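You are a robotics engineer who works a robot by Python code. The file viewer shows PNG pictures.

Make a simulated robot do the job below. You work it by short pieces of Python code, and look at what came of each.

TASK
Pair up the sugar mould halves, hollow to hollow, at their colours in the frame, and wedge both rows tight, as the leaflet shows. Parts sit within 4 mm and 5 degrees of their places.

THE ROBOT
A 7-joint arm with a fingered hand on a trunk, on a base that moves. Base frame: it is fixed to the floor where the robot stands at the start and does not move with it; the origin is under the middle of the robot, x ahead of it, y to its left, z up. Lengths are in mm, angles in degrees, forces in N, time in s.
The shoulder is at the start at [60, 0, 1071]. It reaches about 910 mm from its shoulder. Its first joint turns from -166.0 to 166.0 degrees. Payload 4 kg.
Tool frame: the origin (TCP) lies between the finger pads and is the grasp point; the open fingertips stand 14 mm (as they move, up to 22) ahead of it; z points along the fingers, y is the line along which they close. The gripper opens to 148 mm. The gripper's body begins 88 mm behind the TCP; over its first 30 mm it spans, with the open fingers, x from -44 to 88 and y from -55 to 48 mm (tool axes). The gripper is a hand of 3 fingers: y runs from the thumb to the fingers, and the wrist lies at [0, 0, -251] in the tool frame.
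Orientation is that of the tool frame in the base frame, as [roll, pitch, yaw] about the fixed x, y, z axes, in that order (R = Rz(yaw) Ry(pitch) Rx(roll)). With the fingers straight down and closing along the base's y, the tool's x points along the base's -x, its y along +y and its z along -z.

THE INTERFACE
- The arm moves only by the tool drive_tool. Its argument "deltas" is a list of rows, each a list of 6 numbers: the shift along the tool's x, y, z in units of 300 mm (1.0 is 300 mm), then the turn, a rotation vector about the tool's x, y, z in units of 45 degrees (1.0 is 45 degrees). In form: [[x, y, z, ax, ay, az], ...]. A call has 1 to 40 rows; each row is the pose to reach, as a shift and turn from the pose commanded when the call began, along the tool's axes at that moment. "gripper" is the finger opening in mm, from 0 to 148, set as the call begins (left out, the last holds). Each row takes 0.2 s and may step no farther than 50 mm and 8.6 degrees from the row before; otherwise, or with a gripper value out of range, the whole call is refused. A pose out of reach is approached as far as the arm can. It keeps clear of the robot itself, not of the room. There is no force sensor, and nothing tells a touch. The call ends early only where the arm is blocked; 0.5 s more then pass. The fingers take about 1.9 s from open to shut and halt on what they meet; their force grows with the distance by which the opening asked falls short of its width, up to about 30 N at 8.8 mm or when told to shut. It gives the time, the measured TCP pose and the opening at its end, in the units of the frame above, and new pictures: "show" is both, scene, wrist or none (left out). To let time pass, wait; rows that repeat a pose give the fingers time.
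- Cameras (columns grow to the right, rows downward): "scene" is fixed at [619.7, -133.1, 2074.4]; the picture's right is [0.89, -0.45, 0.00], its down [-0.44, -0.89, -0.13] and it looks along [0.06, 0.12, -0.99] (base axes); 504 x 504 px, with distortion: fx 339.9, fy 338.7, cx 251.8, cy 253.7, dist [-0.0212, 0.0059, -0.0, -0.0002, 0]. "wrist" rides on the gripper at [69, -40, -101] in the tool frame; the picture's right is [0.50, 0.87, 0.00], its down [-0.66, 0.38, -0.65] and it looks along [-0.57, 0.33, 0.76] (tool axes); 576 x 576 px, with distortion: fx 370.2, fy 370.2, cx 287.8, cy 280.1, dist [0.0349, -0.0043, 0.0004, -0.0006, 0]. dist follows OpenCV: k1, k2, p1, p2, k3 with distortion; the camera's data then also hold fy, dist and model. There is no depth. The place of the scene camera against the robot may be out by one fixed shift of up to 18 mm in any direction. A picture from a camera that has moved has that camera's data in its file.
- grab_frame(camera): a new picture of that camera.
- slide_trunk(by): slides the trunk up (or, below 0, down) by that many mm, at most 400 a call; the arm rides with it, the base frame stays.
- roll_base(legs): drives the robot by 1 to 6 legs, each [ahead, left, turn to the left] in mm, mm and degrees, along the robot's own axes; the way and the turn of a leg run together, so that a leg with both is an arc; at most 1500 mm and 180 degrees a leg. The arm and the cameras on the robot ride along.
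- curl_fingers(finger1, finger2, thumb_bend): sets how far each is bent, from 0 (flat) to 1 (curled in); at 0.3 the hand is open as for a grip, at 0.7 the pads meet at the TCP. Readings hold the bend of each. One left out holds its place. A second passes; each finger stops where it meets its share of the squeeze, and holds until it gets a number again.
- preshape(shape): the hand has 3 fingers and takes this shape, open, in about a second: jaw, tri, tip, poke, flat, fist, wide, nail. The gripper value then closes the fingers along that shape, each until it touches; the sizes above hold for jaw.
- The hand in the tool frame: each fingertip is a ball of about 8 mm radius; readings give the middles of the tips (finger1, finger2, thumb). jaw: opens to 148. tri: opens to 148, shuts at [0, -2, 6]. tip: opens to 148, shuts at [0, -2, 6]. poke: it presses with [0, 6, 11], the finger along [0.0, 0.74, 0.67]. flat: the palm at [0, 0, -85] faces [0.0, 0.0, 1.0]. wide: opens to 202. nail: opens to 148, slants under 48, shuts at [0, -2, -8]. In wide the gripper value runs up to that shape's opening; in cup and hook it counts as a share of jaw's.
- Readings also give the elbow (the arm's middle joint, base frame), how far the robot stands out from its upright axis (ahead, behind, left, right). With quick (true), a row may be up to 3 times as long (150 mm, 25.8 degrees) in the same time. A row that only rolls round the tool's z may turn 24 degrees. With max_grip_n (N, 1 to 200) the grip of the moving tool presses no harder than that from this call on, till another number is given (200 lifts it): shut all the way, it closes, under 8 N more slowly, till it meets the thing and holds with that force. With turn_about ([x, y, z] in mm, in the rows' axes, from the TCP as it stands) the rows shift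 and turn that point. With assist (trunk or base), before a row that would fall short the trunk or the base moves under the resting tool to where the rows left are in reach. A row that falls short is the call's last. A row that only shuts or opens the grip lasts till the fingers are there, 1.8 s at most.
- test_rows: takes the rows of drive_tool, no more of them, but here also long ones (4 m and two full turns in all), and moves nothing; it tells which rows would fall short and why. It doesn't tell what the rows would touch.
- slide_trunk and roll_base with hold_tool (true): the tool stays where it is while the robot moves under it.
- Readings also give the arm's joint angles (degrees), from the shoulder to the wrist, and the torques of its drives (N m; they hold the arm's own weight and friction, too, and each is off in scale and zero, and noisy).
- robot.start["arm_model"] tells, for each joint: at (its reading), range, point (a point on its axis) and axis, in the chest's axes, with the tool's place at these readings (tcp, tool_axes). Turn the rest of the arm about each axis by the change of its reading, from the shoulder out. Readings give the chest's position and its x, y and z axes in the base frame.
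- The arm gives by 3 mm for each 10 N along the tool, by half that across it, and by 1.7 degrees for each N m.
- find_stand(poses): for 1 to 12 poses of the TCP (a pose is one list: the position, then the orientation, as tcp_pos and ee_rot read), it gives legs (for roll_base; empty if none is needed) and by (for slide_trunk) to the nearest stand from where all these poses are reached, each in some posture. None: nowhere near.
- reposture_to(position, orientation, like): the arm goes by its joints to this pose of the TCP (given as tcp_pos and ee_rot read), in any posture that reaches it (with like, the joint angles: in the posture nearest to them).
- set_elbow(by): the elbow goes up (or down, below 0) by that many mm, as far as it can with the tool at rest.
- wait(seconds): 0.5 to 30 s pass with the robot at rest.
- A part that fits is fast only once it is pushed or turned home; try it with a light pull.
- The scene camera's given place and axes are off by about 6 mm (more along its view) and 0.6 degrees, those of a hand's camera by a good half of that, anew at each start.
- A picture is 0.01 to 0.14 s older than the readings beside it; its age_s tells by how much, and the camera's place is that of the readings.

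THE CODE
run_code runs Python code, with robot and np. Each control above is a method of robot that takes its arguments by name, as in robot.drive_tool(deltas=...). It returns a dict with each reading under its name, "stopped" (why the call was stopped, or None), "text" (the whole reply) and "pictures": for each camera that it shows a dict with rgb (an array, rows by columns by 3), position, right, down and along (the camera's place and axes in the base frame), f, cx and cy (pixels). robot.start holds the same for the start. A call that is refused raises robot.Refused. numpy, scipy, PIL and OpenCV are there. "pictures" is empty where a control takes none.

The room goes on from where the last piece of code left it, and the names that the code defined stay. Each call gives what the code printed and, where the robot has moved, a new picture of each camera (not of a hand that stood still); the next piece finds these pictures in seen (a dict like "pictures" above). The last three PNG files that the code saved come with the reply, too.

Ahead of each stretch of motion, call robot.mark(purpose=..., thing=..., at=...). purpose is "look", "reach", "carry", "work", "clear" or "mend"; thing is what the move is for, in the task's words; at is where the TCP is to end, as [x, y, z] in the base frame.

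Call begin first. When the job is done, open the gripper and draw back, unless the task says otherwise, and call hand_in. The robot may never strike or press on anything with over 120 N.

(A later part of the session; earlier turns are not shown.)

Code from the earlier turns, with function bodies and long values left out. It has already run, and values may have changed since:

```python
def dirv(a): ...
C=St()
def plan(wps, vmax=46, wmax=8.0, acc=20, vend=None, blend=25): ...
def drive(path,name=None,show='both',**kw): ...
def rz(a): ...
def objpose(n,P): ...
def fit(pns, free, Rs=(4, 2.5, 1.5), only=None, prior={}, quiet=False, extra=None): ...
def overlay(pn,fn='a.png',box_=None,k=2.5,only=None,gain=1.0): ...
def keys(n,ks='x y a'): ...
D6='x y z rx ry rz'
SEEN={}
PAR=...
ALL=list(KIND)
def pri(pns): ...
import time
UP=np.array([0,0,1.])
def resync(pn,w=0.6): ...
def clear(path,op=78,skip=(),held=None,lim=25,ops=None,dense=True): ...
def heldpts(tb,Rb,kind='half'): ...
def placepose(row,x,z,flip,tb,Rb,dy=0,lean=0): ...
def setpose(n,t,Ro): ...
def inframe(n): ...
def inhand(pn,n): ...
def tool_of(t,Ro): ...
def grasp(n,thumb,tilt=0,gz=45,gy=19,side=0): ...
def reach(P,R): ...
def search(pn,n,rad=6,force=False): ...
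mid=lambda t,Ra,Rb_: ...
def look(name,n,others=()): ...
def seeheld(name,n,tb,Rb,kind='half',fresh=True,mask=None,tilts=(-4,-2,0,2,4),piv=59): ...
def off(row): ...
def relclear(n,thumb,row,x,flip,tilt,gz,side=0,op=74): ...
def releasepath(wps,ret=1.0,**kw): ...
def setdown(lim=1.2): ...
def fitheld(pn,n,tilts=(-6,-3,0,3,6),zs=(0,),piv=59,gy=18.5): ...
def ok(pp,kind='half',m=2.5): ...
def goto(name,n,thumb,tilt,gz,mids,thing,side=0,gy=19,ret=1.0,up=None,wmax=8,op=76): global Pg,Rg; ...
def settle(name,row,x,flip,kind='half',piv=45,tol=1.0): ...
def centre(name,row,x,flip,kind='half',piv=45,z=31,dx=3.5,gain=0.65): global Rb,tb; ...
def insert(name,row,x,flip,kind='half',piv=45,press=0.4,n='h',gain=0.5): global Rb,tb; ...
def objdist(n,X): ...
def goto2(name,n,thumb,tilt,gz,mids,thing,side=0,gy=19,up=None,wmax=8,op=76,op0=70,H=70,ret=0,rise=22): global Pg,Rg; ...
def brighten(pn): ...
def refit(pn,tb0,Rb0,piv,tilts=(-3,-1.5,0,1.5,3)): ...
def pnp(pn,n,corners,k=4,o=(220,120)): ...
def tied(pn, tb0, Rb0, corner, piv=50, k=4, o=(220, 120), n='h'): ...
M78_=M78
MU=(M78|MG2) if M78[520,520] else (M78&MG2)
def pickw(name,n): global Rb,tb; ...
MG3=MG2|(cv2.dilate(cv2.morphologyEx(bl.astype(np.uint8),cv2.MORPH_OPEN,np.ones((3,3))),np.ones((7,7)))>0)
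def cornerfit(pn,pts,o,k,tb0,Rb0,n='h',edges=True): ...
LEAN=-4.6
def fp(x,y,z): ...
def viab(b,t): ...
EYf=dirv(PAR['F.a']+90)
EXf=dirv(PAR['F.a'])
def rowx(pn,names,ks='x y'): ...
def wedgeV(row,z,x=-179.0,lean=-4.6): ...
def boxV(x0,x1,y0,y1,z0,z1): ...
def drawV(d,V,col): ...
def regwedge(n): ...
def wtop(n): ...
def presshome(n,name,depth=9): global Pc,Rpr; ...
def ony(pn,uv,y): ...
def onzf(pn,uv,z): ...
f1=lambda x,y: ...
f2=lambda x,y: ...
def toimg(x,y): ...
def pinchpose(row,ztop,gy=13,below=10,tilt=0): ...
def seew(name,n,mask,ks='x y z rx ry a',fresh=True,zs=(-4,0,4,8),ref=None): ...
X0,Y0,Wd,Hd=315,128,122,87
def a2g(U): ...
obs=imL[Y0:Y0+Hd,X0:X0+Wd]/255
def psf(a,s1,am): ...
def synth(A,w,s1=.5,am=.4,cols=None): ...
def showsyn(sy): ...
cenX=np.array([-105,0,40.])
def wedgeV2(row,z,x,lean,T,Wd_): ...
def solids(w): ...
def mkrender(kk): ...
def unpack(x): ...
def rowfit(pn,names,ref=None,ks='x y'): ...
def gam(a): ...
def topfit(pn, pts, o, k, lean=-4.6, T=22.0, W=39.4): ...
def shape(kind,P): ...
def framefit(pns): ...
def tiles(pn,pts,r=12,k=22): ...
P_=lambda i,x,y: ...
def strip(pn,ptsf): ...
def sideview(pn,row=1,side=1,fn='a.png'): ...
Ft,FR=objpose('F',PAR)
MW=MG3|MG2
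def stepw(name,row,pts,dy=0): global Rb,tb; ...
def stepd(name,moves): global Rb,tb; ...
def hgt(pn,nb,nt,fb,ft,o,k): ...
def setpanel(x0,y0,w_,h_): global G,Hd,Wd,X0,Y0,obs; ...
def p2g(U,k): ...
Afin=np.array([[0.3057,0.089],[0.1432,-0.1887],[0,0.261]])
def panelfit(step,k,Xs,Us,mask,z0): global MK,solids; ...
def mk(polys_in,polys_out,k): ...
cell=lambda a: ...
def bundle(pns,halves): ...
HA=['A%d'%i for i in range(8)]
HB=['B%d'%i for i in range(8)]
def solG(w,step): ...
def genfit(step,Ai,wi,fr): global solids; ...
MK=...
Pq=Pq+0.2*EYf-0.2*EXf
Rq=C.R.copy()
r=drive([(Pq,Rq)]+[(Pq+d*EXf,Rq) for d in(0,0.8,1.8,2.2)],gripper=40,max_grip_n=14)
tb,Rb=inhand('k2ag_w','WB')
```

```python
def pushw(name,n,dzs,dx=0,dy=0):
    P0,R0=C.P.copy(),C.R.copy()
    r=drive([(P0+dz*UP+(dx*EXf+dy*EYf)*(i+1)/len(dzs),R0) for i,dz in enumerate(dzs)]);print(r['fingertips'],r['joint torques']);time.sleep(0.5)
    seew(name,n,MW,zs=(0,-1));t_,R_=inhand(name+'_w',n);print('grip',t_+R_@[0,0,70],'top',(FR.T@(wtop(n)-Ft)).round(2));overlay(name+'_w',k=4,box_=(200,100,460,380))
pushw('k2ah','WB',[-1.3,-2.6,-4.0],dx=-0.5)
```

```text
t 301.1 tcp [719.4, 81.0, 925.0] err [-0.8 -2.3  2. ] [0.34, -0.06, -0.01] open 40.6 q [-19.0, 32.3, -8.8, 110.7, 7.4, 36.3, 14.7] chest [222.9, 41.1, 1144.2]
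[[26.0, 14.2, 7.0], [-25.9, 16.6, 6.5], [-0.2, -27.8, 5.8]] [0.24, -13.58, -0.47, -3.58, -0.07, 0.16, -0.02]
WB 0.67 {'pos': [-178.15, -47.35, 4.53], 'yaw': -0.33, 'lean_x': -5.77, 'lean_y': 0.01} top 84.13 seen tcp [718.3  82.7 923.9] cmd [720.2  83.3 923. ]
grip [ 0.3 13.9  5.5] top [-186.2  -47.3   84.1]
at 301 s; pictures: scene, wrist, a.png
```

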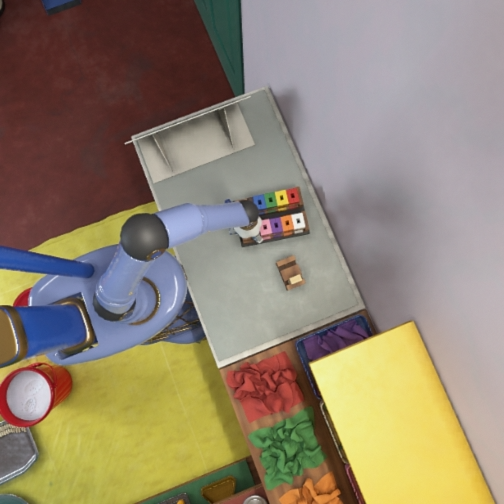

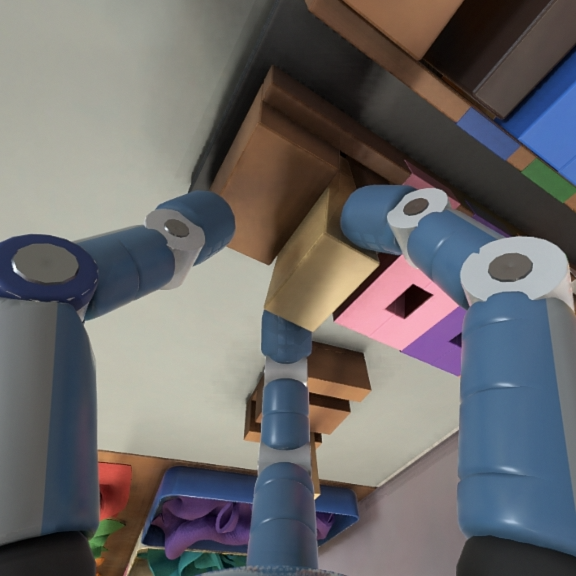

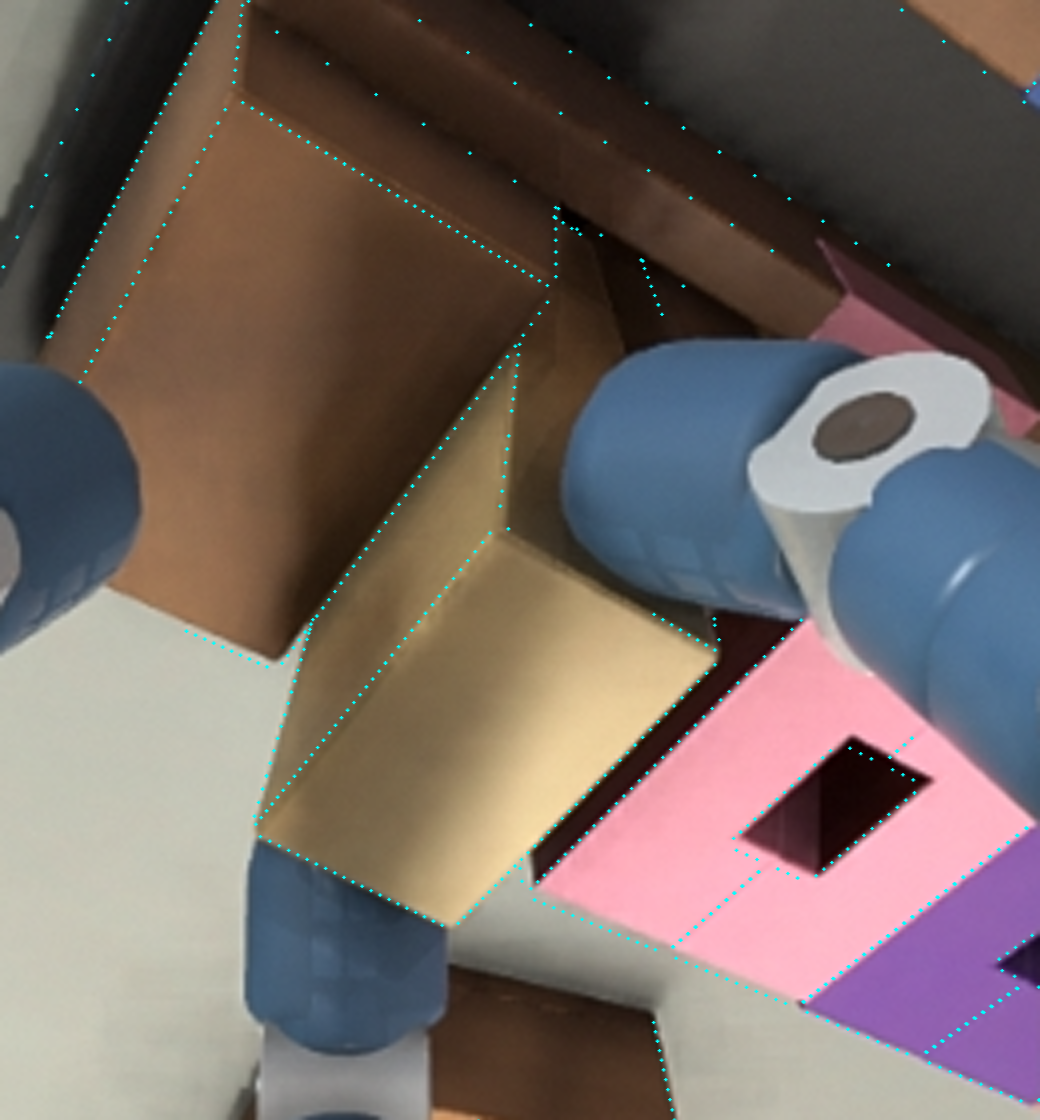

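```python
def bundle2(pns,halves):
    svS={pn:list(SEEN[pn]) for pn in pns}
    pr={k:(0,v[1]*2) for k,v in pri(pns).items()}
    hk=sum([keys(n,'x y a') for n in halves],[])
    for k in hk: pr[k]=(PAR[k],1.5)
    for pn in pns: SEEN[pn]=[n for n in SEEN[pn] if n not in('h',)]
    fit(pns,hk+sum([keys(pn,D6) for pn in pns],[]),Rs=(3,2,1.5,1.5),only=['F','T']+halves,prior=pr,quiet=True)
    SEEN.update(svS)
    for n in halves: print(n,inframe(n)['pos'][:2],inframe(n)['yaw'],end=' | ')
bundle2(['s2p_w','s1p_w','k2p_w','k2a_w','k2t_w','k2v_w','k2x_w','k2y_w','k2z_w','k2af_w'],HA+HB);print()
for nm,m_ in[('k2af',MU|MG3),('k2ag',MW),('k2ah',MW)]:
    seew(nm,'WB',m_,zs=(-1.5,0,1.5),fresh=False);print((FR.T@(wtop('WB')-Ft)).round(2))
overlay('k2ah_w',k=4,box_=(200,100,460,380))
```

```text
A0 [-10.08, 45.8] -0.32 | A1 [-30.3, 46.97] 0.0 | A2 [-50.3, 46.97] 0.0 | A3 [-70.29, 46.43] -0.38 | A4 [-90.55, 46.65] -0.72 | A5 [-110.53, 46.9] -0.38 | A6 [-130.48, 46.45] -0.55 | A7 [-150.04, 46.67] 0.06 | B0 [-10.14, -47.43] -0.37 | B1 [-30.4, -47.28] -0.02 | B2 [-50.53, -46.82] 1.25 | B3 [-70.21, -47.4] 0.06 | B4 [-90.06, -47.33] -0.2 | B5 [-110.11, -47.15] -0.17 | B6 [-130.08, -46.17] 0.0 | B7 [-150.02, -45.96] 0.04 | 
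WB 0.7 {'pos': [-178.58, -47.49, 6.86], 'yaw': -0.37, 'lean_x': -5.56, 'lean_y': 0.61} top 86.48 seen tcp [716.8  84.5 930.1] cmd [720.2  83.3 923. ]
[-186.3  -46.6   86.5]
WB 0.64 {'pos': [-178.72, -47.92, 5.85], 'yaw': -0.81, 'lean_x': -5.0, 'lean_y': 0.34} top 85.54 seen tcp [719.   83.1 927.5] cmd [720.2  83.3 923. ]
[-185.7  -47.5   85.5]
WB 0.66 {'pos': [-178.17, -47.8, 4.64], 'yaw': -0.47, 'lean_x': -5.54, 'lean_y': 0.22} top 84.26 seen tcp [718.5  82.5 924.1] cmd [720.2  83.3 923. ]
[-185.9  -47.5   84.3]
at 301 s; pictures: a.png
```

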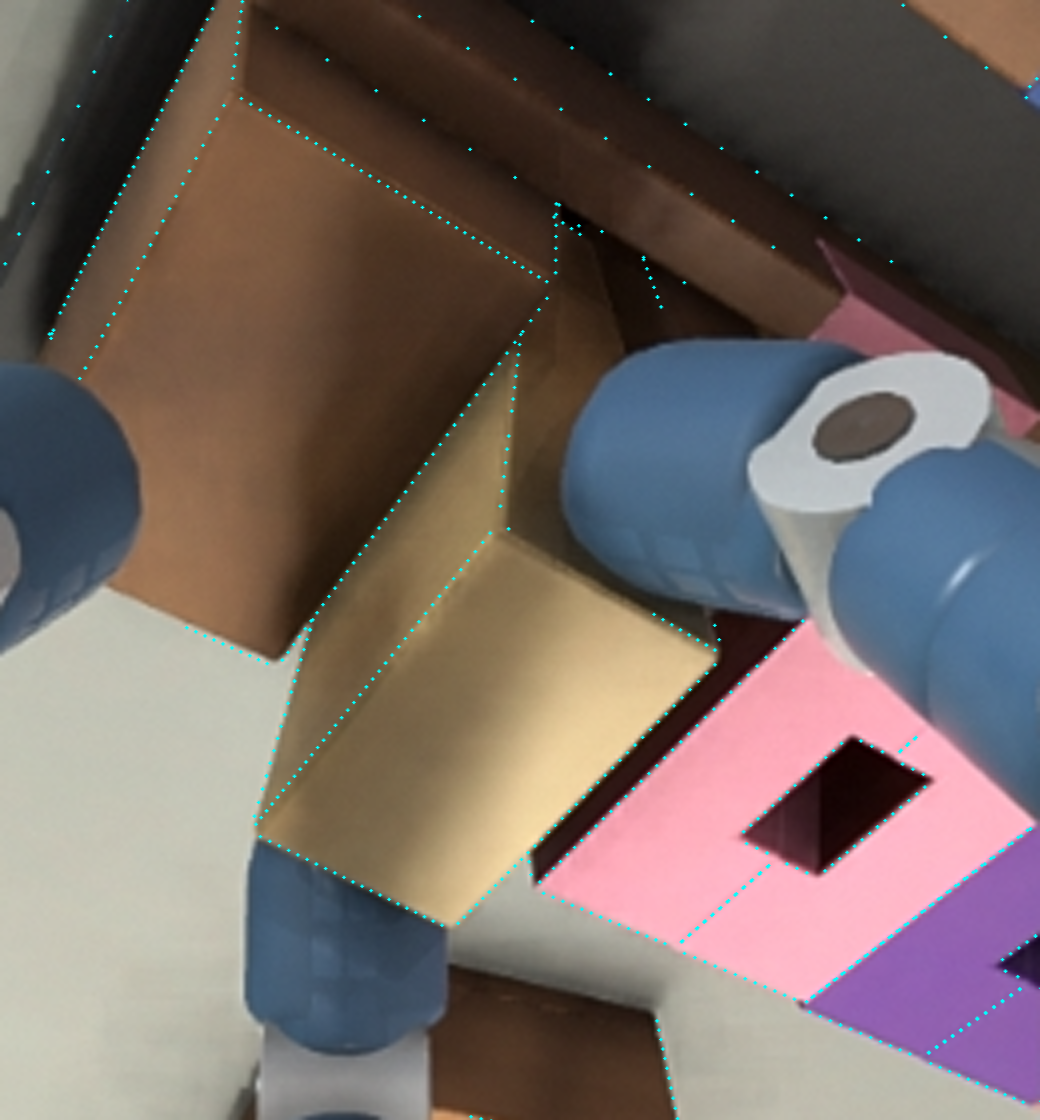

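```python
pushw('k2ai','WB',[1.5,3.0,4.2],dx=0)
```

```text
t 302.2 tcp [720.3, 83.2, 927.8] err [ 0.1 -0.1  0.6] [0.36, 0.04, -0.01] open 40.1 q [-19.1, 32.2, -8.8, 110.2, 7.3, 37.1, 14.8] chest [223.0, 41.0, 1144.2]
[[25.2, 14.2, 6.1], [-25.9, 14.2, 5.8], [-0.2, -27.8, 5.8]] [-0.32, -15.17, -0.54, -5.52, 0.0, -0.03, 0.01]
WB 0.62 {'pos': [-178.75, -47.14, 6.39], 'yaw': -0.83, 'lean_x': -5.07, 'lean_y': -0.09} top 86.08 seen tcp [720.   83.3 926.7] cmd [720.2  83.3 927.2]
grip [-0.6 12.7  6.3] top [-185.8  -47.3   86.1]
at 302 s; pictures: scene, wrist, a.png
```

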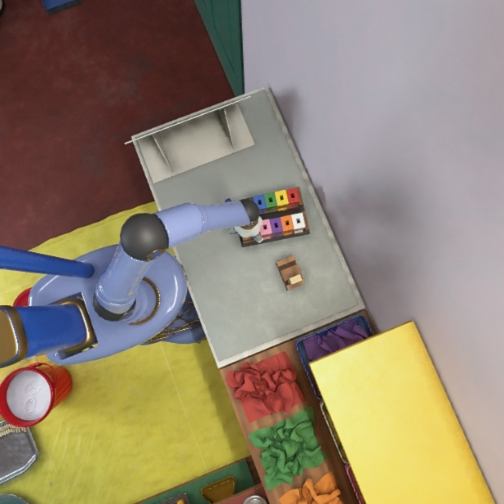

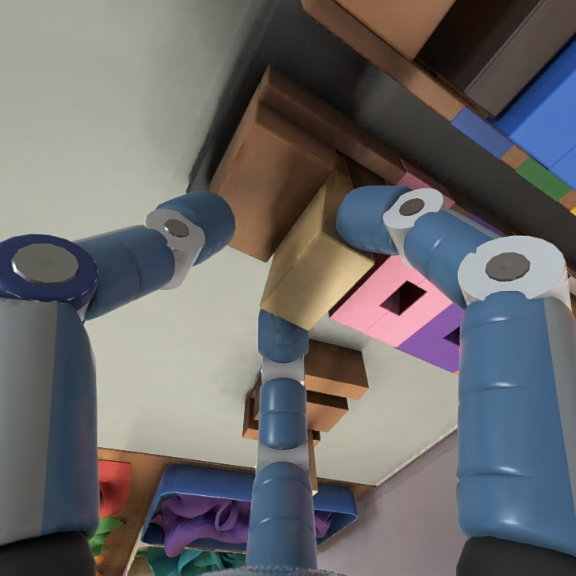

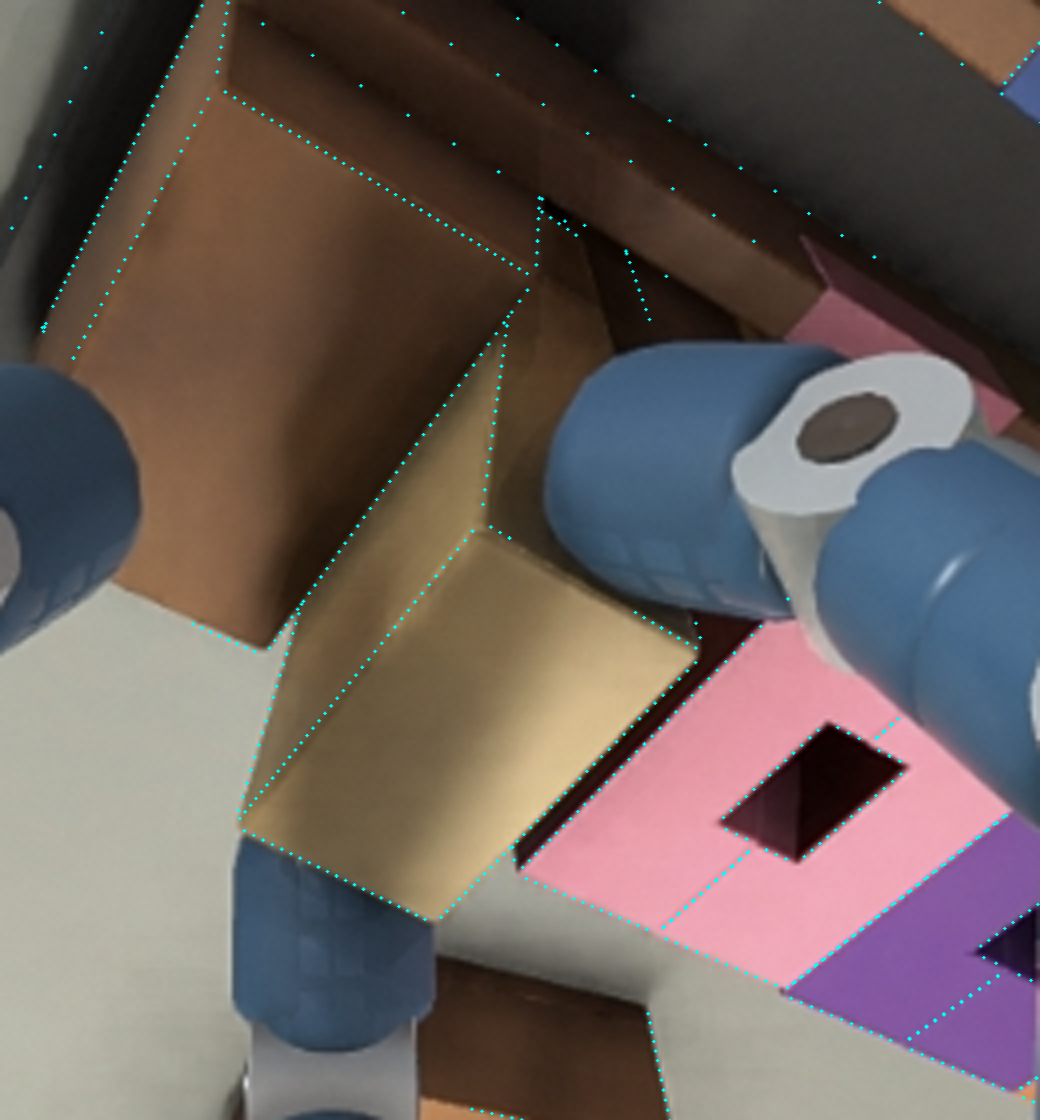

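```python
pushw('k2aj','WB',[-1.5,-3.0,-4.5,-5.8],dx=-0.4)
```

```text
t 303.4 tcp [719.7, 83.2, 924.6] err [-0.1 -0.2  3.2] [0.21, -0.13, 0.09] open 40.8 q [-19.1, 32.6, -8.8, 110.5, 7.4, 36.2, 14.8] chest [222.8, 40.9, 1144.3]
[[25.2, 14.2, 6.1], [-24.9, 13.9, 5.4], [-0.2, -27.8, 5.8]] [-0.54, -12.71, 0.1, -2.81, 0.08, 0.3, 0.01]
WB 0.63 {'pos': [-178.6, -47.36, 4.07], 'yaw': -0.76, 'lean_x': -4.86, 'lean_y': 0.02} top 83.78 seen tcp [719.9  83.1 923.2] cmd [719.8  83.4 921.4]
grip [-0.5 13.2  5.2] top [-185.4  -47.3   83.8]
at 303 s; pictures: scene, wrist, a.png
```

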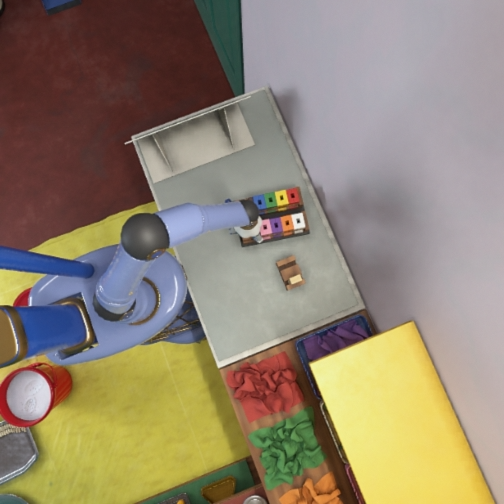

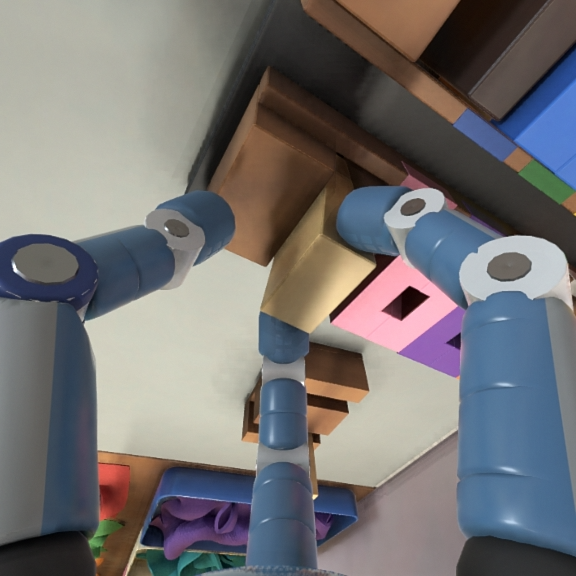

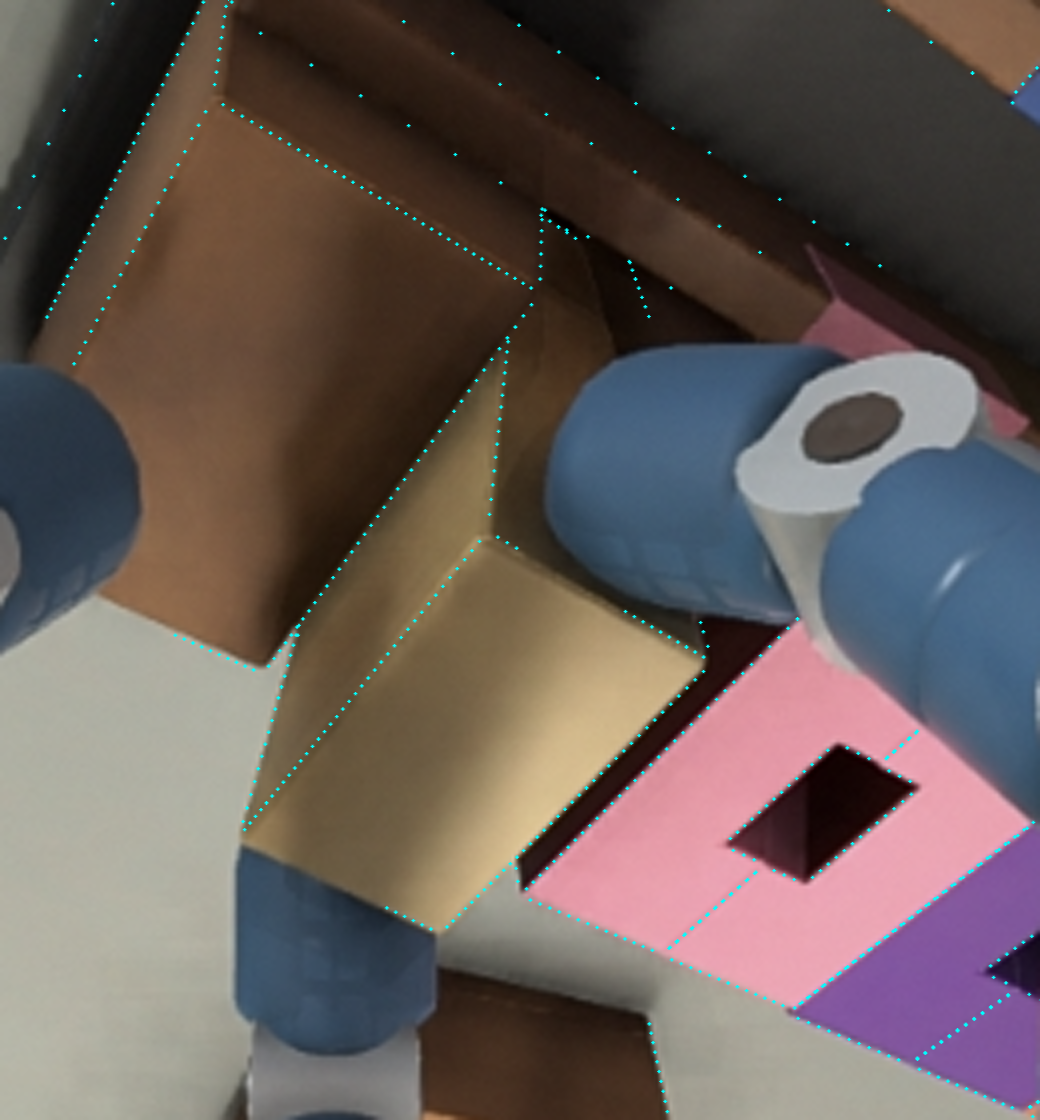

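```python
P1,R0=C.P.copy(),C.R.copy()
robot.mark(purpose='clear',thing='wedge',at=(P1+24*UP).round().tolist())
r=drive([(P1-1.5*EXf,R0),(P1-3*EXf+1*UP,R0),(P1-3*EXf+8*UP,R0),(P1-3*EXf+26*UP,R0)],gripper=68);print(r['fingertips'],r['joint torques']);time.sleep(0.5)
seew('k2ak','WB',MU,zs=(-1.5,0,1.5));print((FR.T@(wtop('WB')-Ft)).round(2));resync('k2ak_w',1.0)
overlay('k2ak_w','a.png',k=4,box_=(200,60,460,340))
for th in (PAR['k1.a']+180,):
    Pg_,Rg_=grasp('k1',th,-4.5,gz=76,gy=15);sv_=C.P,C.R;C.P,C.R=Pg_+34*UP,Rg_;print(Pg_,reach(Pg_,Rg_),clear([(Pg_,Rg_)],66,lim=40));C.P,C.R=sv_
```

```text
t 304.7 tcp [717.4, 83.4, 947.1] err [ 0.5 -0.8 -0.3] [0.24, -0.04, -0.01] open 67.7 q [-19.5, 29.4, -9.2, 110.5, 6.7, 39.4, 15.3] chest [223.2, 41.1, 1144.2]
[[35.7, 20.5, 5.8], [-36.1, 20.3, 4.8], [-0.2, -42.2, 6.5]] [-0.4, -14.17, -0.48, -5.12, -0.04, 0.17, 0.03]
WB 0.72 {'pos': [-178.59, -47.28, 4.31], 'yaw': -0.95, 'lean_x': -4.94, 'lean_y': -0.1} top 84.01 seen tcp [716.8  83.2 946.6] cmd [716.9  84.2 947.4]
[-185.5  -47.4   84. ]
cmd error [-0.1 -1.  -0.8] [0.16, -0.13, -0.0]
[ 783.8 -158.9  915.8] 533 {'T': (31.2, 'f2', 0), 'k1': (6.5, 'f2', 0)}
at 305 s; pictures: scene, wrist, a.png
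```

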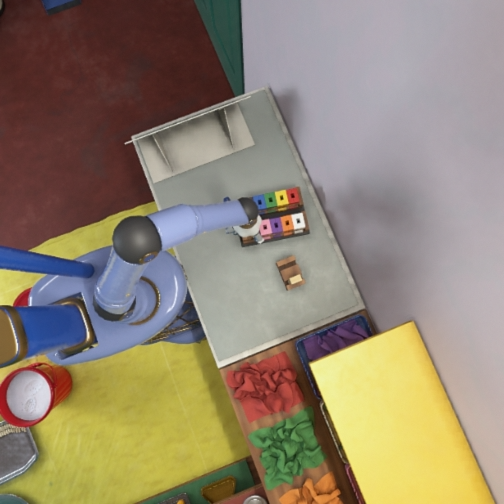

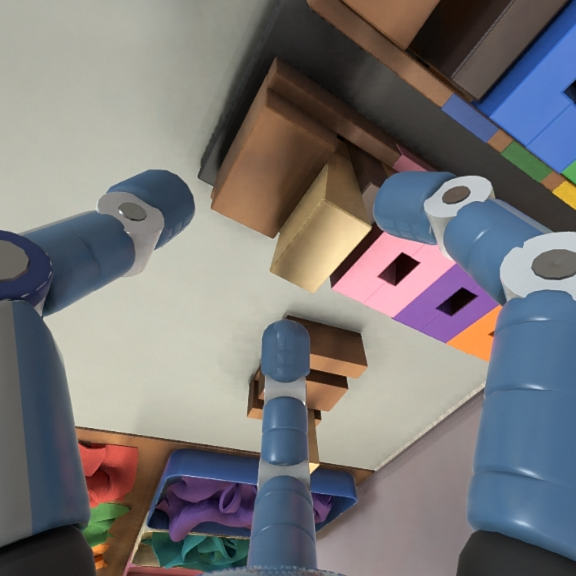

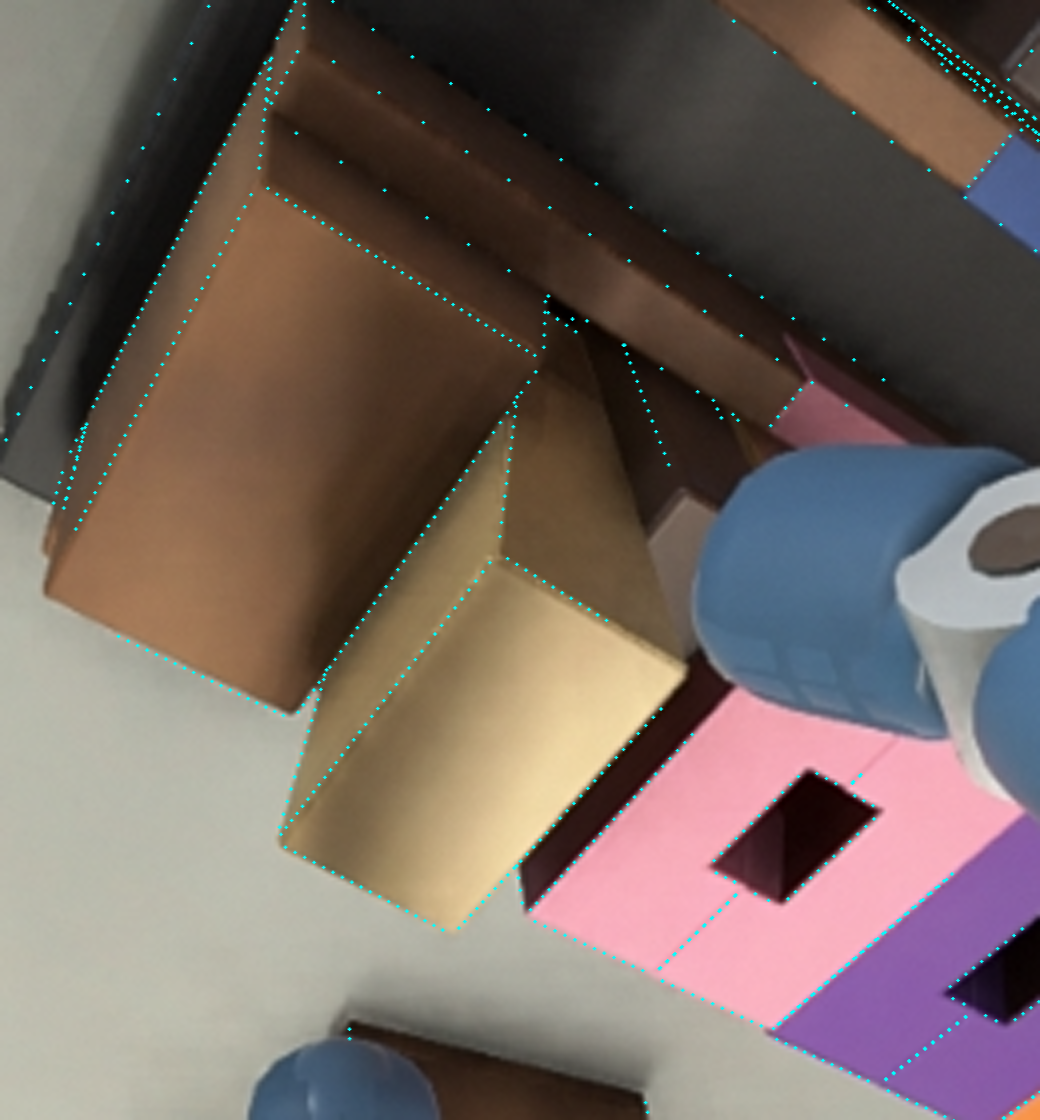

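```python
th=PAR['k1.a']+180
Pg,Rg=grasp('k1',th,-4.5,gz=76,gy=15);Pa=Pg+33*UP
w=[(C.P+22*UP,C.R),(np.array([752,-40,985.]),mid(.5,C.R,Rg)),(Pa+22*UP,Rg),(Pa,Rg)]
pp=plan(w,acc=22,vend=16,blend=20);print(len(pp),[reach(*x_) for x_ in pp[::4]],clear(pp,66,lim=25))
robot.mark(purpose='reach',thing='wedge',at=Pg.round().tolist())
r=drive(pp,'k1a',gripper=66);assert not r['stopped']
M78=MU;look('k1a','k1');M78=M78_
overlay('k1a_w',k=2.2)
```

```text
15 [439, 466, 498, 531] {'k1': (18.8, 'f2', 14), 'WB': (13.7, 'f1', 0)}
t 308.0 tcp [785.5, -159.3, 946.6] err [ 1.7 -0.4 -2.2] [-0.07, 0.31, 0.11] open 66.8 q [18.2, 43.3, 7.2, 84.5, -12.1, 52.3, -96.1] chest [223.2, 40.9, 1144.3]
k1a_w 600 med 0.19 | 
k1 score 0.65 {'x': 785.06, 'y': -144.52, 'a': 84.89, 'z': 838.27, 'rx': 0.11, 'ry': 0.66} -> {'x': 784.93, 'y': -144.43, 'a': 85.03, 'z': 838.27, 'rx': 0.11, 'ry': 0.66} {'x': -1.07, 'y': 0.47, 'z': 0.42, 'rx': -0.09, 'ry': -0.09, 'rz': 0.08}
cmd error [ 0.7  0.1 -1.8] [-0.17, 0.22, 0.19]
at 308 s; pictures: scene, wrist, a.png
```

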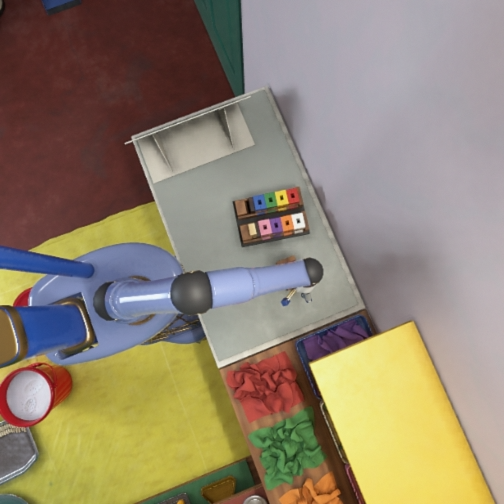

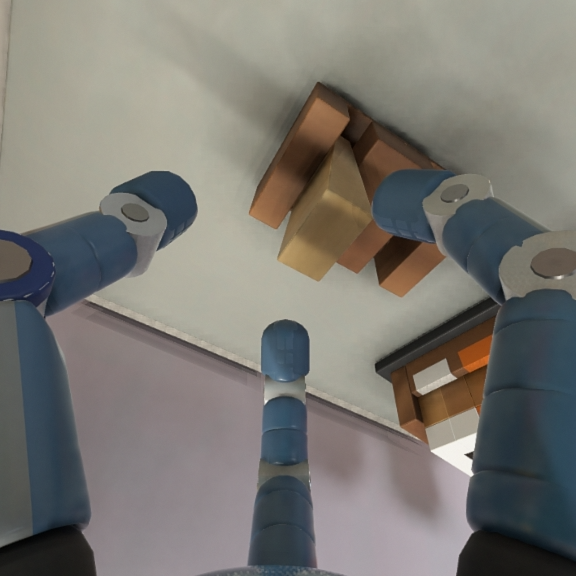

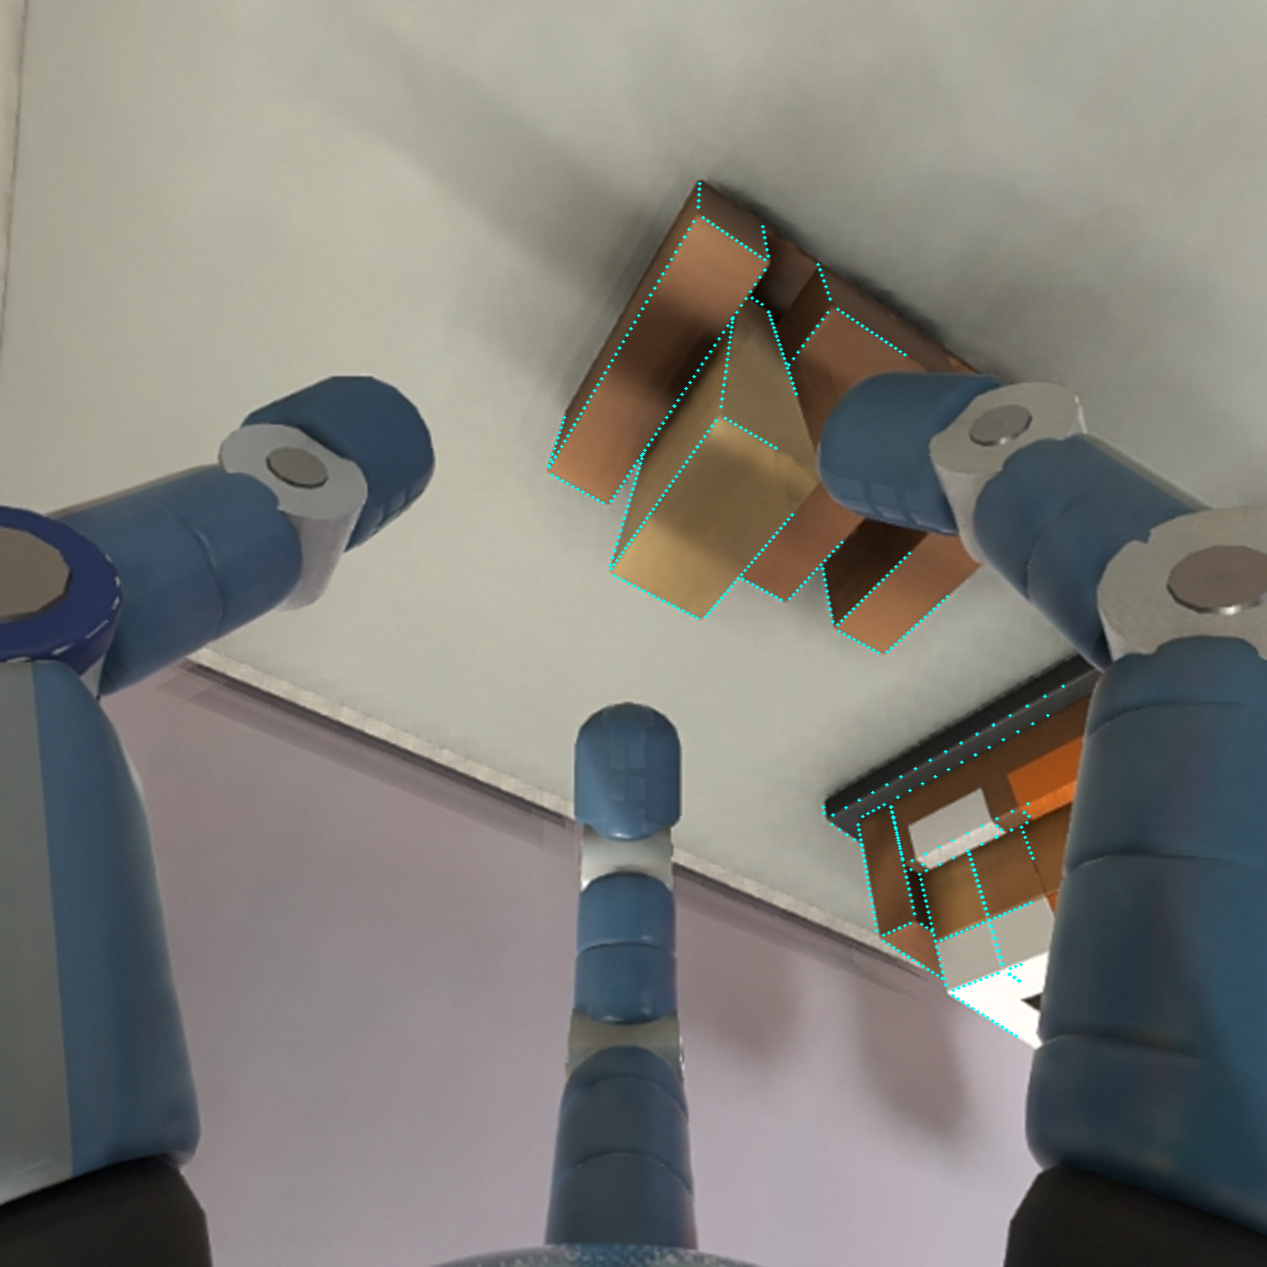

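```python
t_,Ro_=objpose('k1',PAR);setpose('k1',t_,Ro_@rz(180))
Pg,Rg=grasp('k1',PAR['k1.a'],-4.5,gz=76,gy=15);fw=-dirv(PAR['k1.a'])
pp=plan([(Pg,Rg)],acc=16,vend=10,vmax=22);print(clear(pp,66,lim=12))
r=drive(pp);assert not r['stopped']
r=drive([(Pg+d*fw,Rg) for d in(0,0,0.8,1.5)],gripper=40,max_grip_n=14);print(r['fingertips'],r['joint torques'])
tb,Rb=tool_of(*objpose('k1',PAR));ALL.remove('k1');time.sleep(0.6)
tb,Rb=seeheld('k1g','h',tb,Rb,kind='wedge',mask=MW,piv=70,tilts=(-4,-2,0,2,4));resync('k1g_w',0.7)
overlay('k1g_w',k=4,box_=(200,80,460,360))
```

```text
{'k1': (6.5, 'f2', 2)}
t 309.0 tcp [782.8, -157.9, 919.4] err [-0.9  1.   3.6] [0.32, 0.17, -0.03] open 66.8 q [18.4, 45.8, 7.1, 85.7, -12.3, 48.5, -95.8] chest [223.1, 40.9, 1144.3]
t 310.9 tcp [783.3, -156.9, 919.2] err [-0.5  0.5  3.4] [0.31, 0.07, -0.03] open 40.3 q [18.2, 45.6, 7.1, 85.9, -12.3, 48.4, -95.5] chest [223.1, 40.9, 1144.2]
[[26.3, 15.0, 6.5], [-25.4, 14.9, 7.4], [0.0, -28.1, 6.7]] [-0.32, -17.75, 1.13, -5.05, 0.02, 0.17, -0.03]
k1g_w 404 med 0.22 | 
score 0.67 (0.67) moved 1.7 mm 0.9 deg in tool: bottom [-0.9 19.7 80. ] grip [-0.9 15.8 10.1]
{'x': 0.16, 'y': 0.21, 'z': -0.7, 'rx': -0.03, 'ry': -0.15, 'rz': 0.0} {'pos': [-73.77, -247.33, -7.23], 'yaw': -80.18, 'lean_x': -0.27, 'lean_y': 1.04}
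cmd error [-0.3  0.7  2.7] [0.27, -0.08, -0.03]
at 311 s; pictures: scene, wrist, a.png
```

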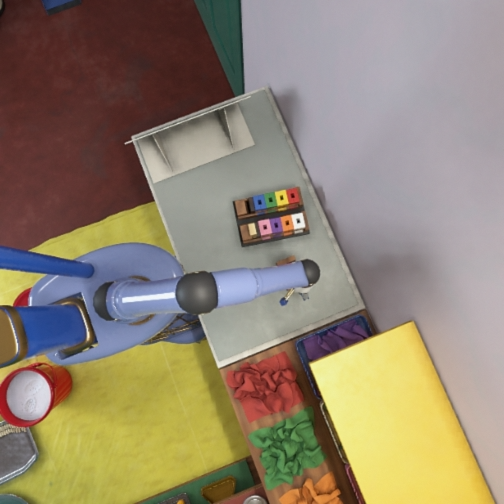

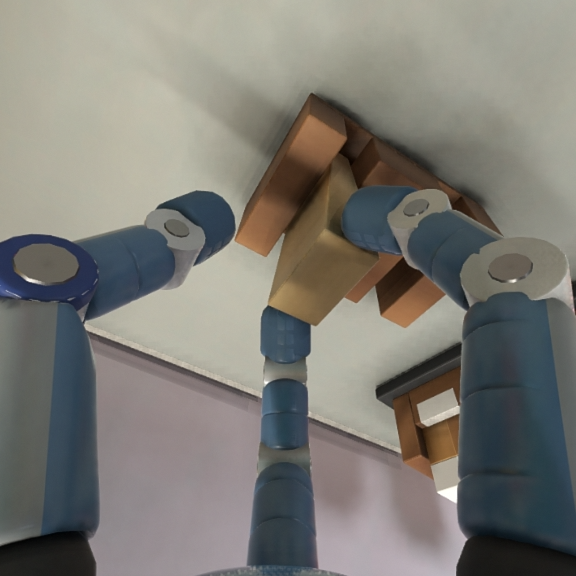

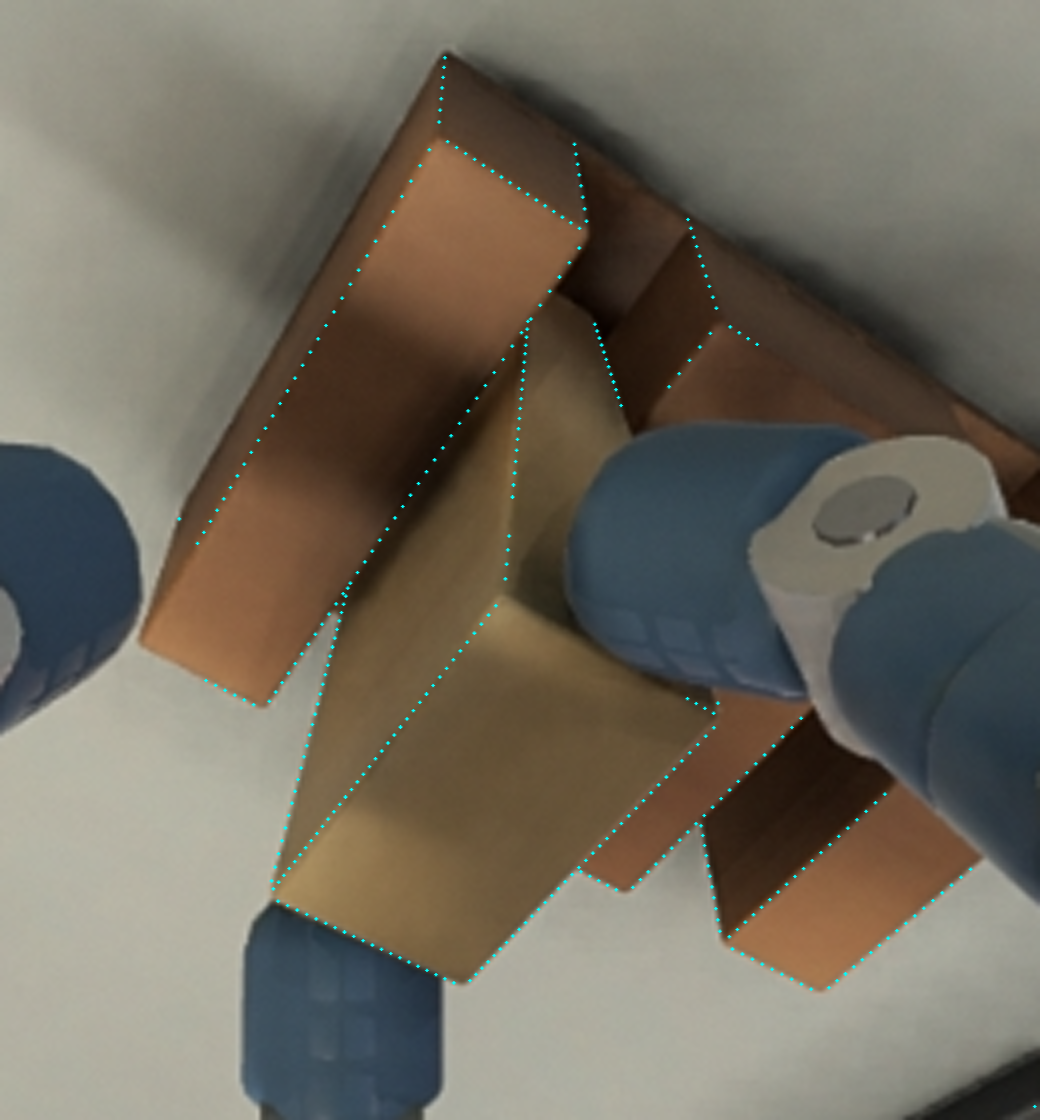

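```python
Pp,Rp=placepose(1,-182.3,64,True,tb,Rb,lean=LEAN)
def viab(b,t): 
    R=mid(t,C.R,Rp);return (b-R@tb,R)
w=[(C.P+62*UP,C.R),viab(fp(-130,-140,104),0.42),viab(fp(-176,10,104),0.95),(Pp+18*UP,Rp),(Pp,Rp)]
pp=plan(w,vmax=44,vend=12,acc=14,blend=20)
cl=clear(pp,44,held=heldpts(tb,Rb,'wedge'),lim=25);print(len(pp),[reach(*x_) for x_ in pp[::4]],cl)
assert cl.get('WB',(99,))[0]>10 and C.good
robot.mark(purpose='carry',thing='wedge',at=placepose(1,-179.5,4,True,tb,Rb,lean=LEAN)[0].round().tolist())
r=drive(pp);print(r['fingertips'],r['joint torques']);assert not r['stopped'];time.sleep(0.4)
tb,Rb=seeheld('k1p','h',tb,Rb,kind='wedge',mask=MW,piv=70,tilts=(-4,-2,0,2,4));resync('k1p_w',1.0)
print('top',(FR.T@(wtop('h')-Ft)).round(2));overlay('k1p_w',k=4,box_=(200,100,460,380))
```

```text
17 [533, 511, 483, 477, 482] {'table': (7.2, 'held', 0), 'F': (14.0, 'held', 16), 'T': (1.6, 'held', 0), 'A7': (17.6, 'held', 16), 'SA': (5.5, 'held', 16), 'WB': (18.8, 'held', 11)}
t 314.8 tcp [739.3, 177.0, 988.6] err [-0.1  1.   0.6] [0.08, 0.14, 0.42] open 40.3 q [-26.4, 30.3, -4.3, 99.3, 1.9, 49.3, 30.6] chest [223.0, 41.1, 1144.3]
[[25.0, 13.8, 5.8], [-25.1, 15.1, 6.2], [0.0, -28.1, 6.7]] [0.39, -16.04, 0.26, -5.51, 0.1, -0.01, -0.05]
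k1p_w 1297 med 0.24 | 
score 0.72 (0.72) moved 1.1 mm 1.0 deg in tool: bottom [ 0.1 19.3 79.5] grip [-0.6 14.9  9.6]
{'x': -0.99, 'y': -0.03, 'z': -1.67, 'rx': -0.18, 'ry': -0.11, 'rz': -0.07} {'pos': [-184.0, 48.63, 63.44], 'yaw': 1.01, 'lean_x': -5.04, 'lean_y': -0.52}
cmd error [-1.1  1.  -1. ] [-0.1, 0.04, 0.36]
top [-191.    47.9  143.1]
at 315 s; pictures: scene, wrist, a.png
```

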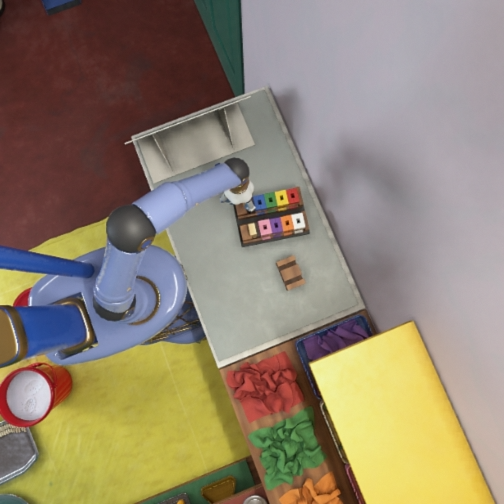

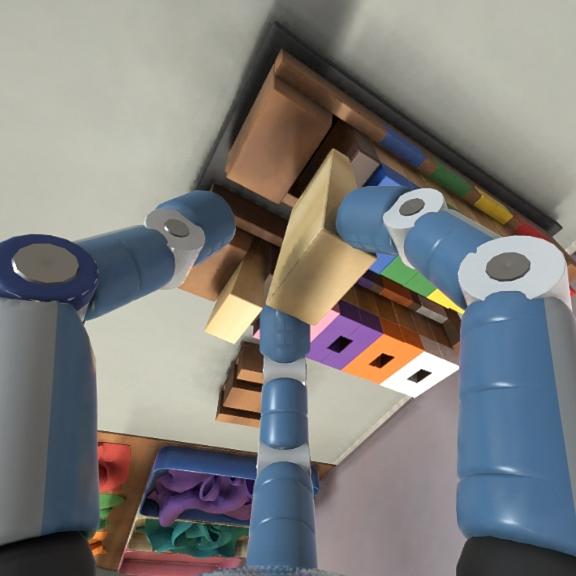

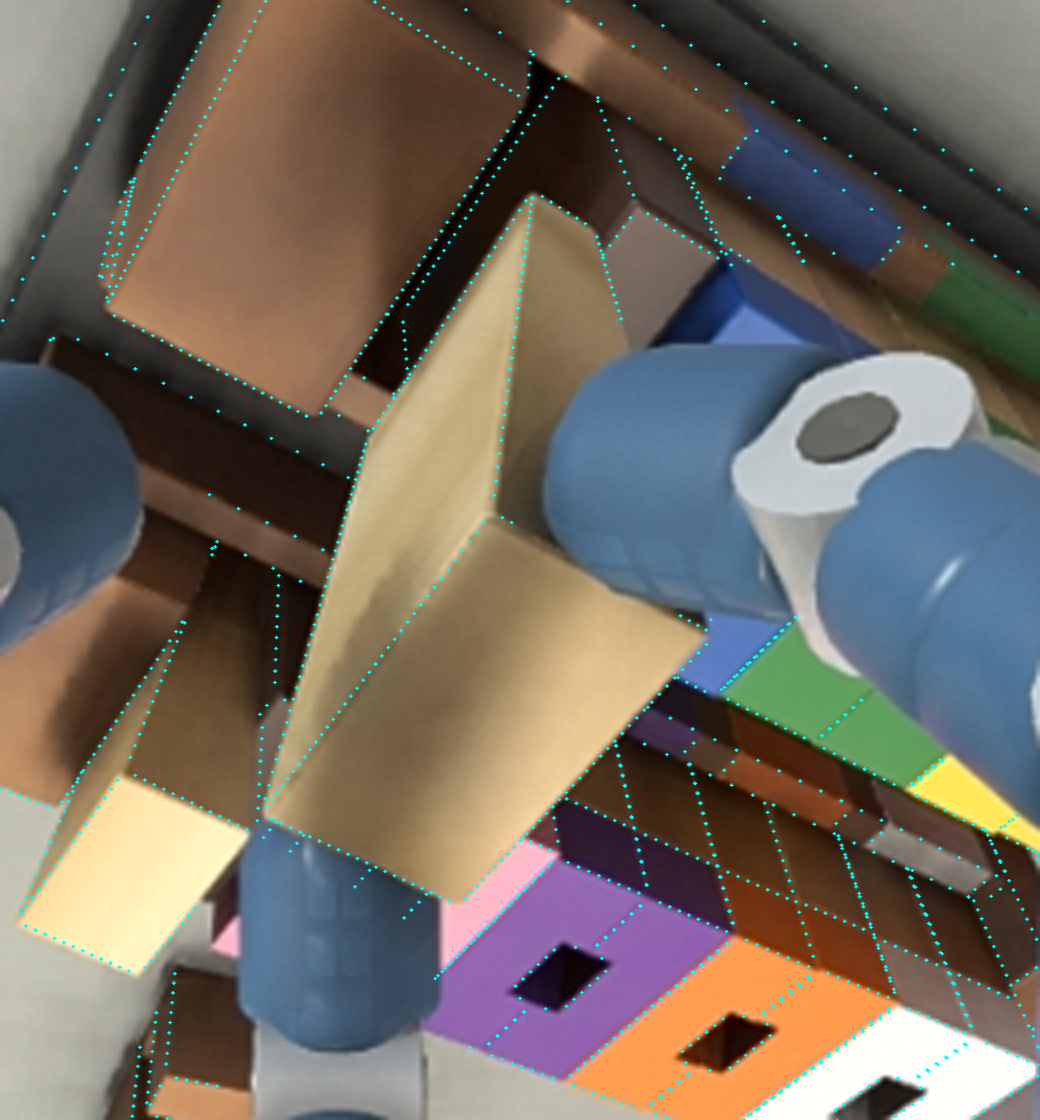

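```python
stepw('k1q',1,[(-183,61),(-182,55),(-181.5,45),(-181.3,34),(-181.2,26),(-181.2,21)],dy=0.6)
```

```text
t 316.4 tcp [742.4, 178.1, 945.5] err [0.8 2.1 0.8] [0.02, -0.23, 0.01] open 40.0 q [-26.5, 35.2, -4.3, 99.6, 2.1, 44.5, 31.4] chest [223.1, 41.1, 1144.3]
[[25.2, 15.1, 6.2], [-25.5, 14.1, 5.4], [0.0, -28.1, 6.7]] [-0.25, -16.78, 0.01, -5.35, -0.02, 0.01, 0.0]
k1q_w 1396 med 0.22 | 
score 0.69 (0.69) moved 0.4 mm 1.7 deg in tool: bottom [-1.  19.2 79.7] grip [-0.6 15.3  9.8]
{'x': -0.13, 'y': -1.74, 'z': -0.44, 'rx': -0.1, 'ry': -0.04, 'rz': 0.05} {'pos': [-180.39, 47.0, 21.29], 'yaw': -1.27, 'lean_x': -4.48, 'lean_y': 0.92}
top [-186.6   48.3  101. ]
cmd error [0.7 0.4 0.4] [-0.08, -0.27, 0.06]
at 316 s; pictures: scene, wrist, a.png
```

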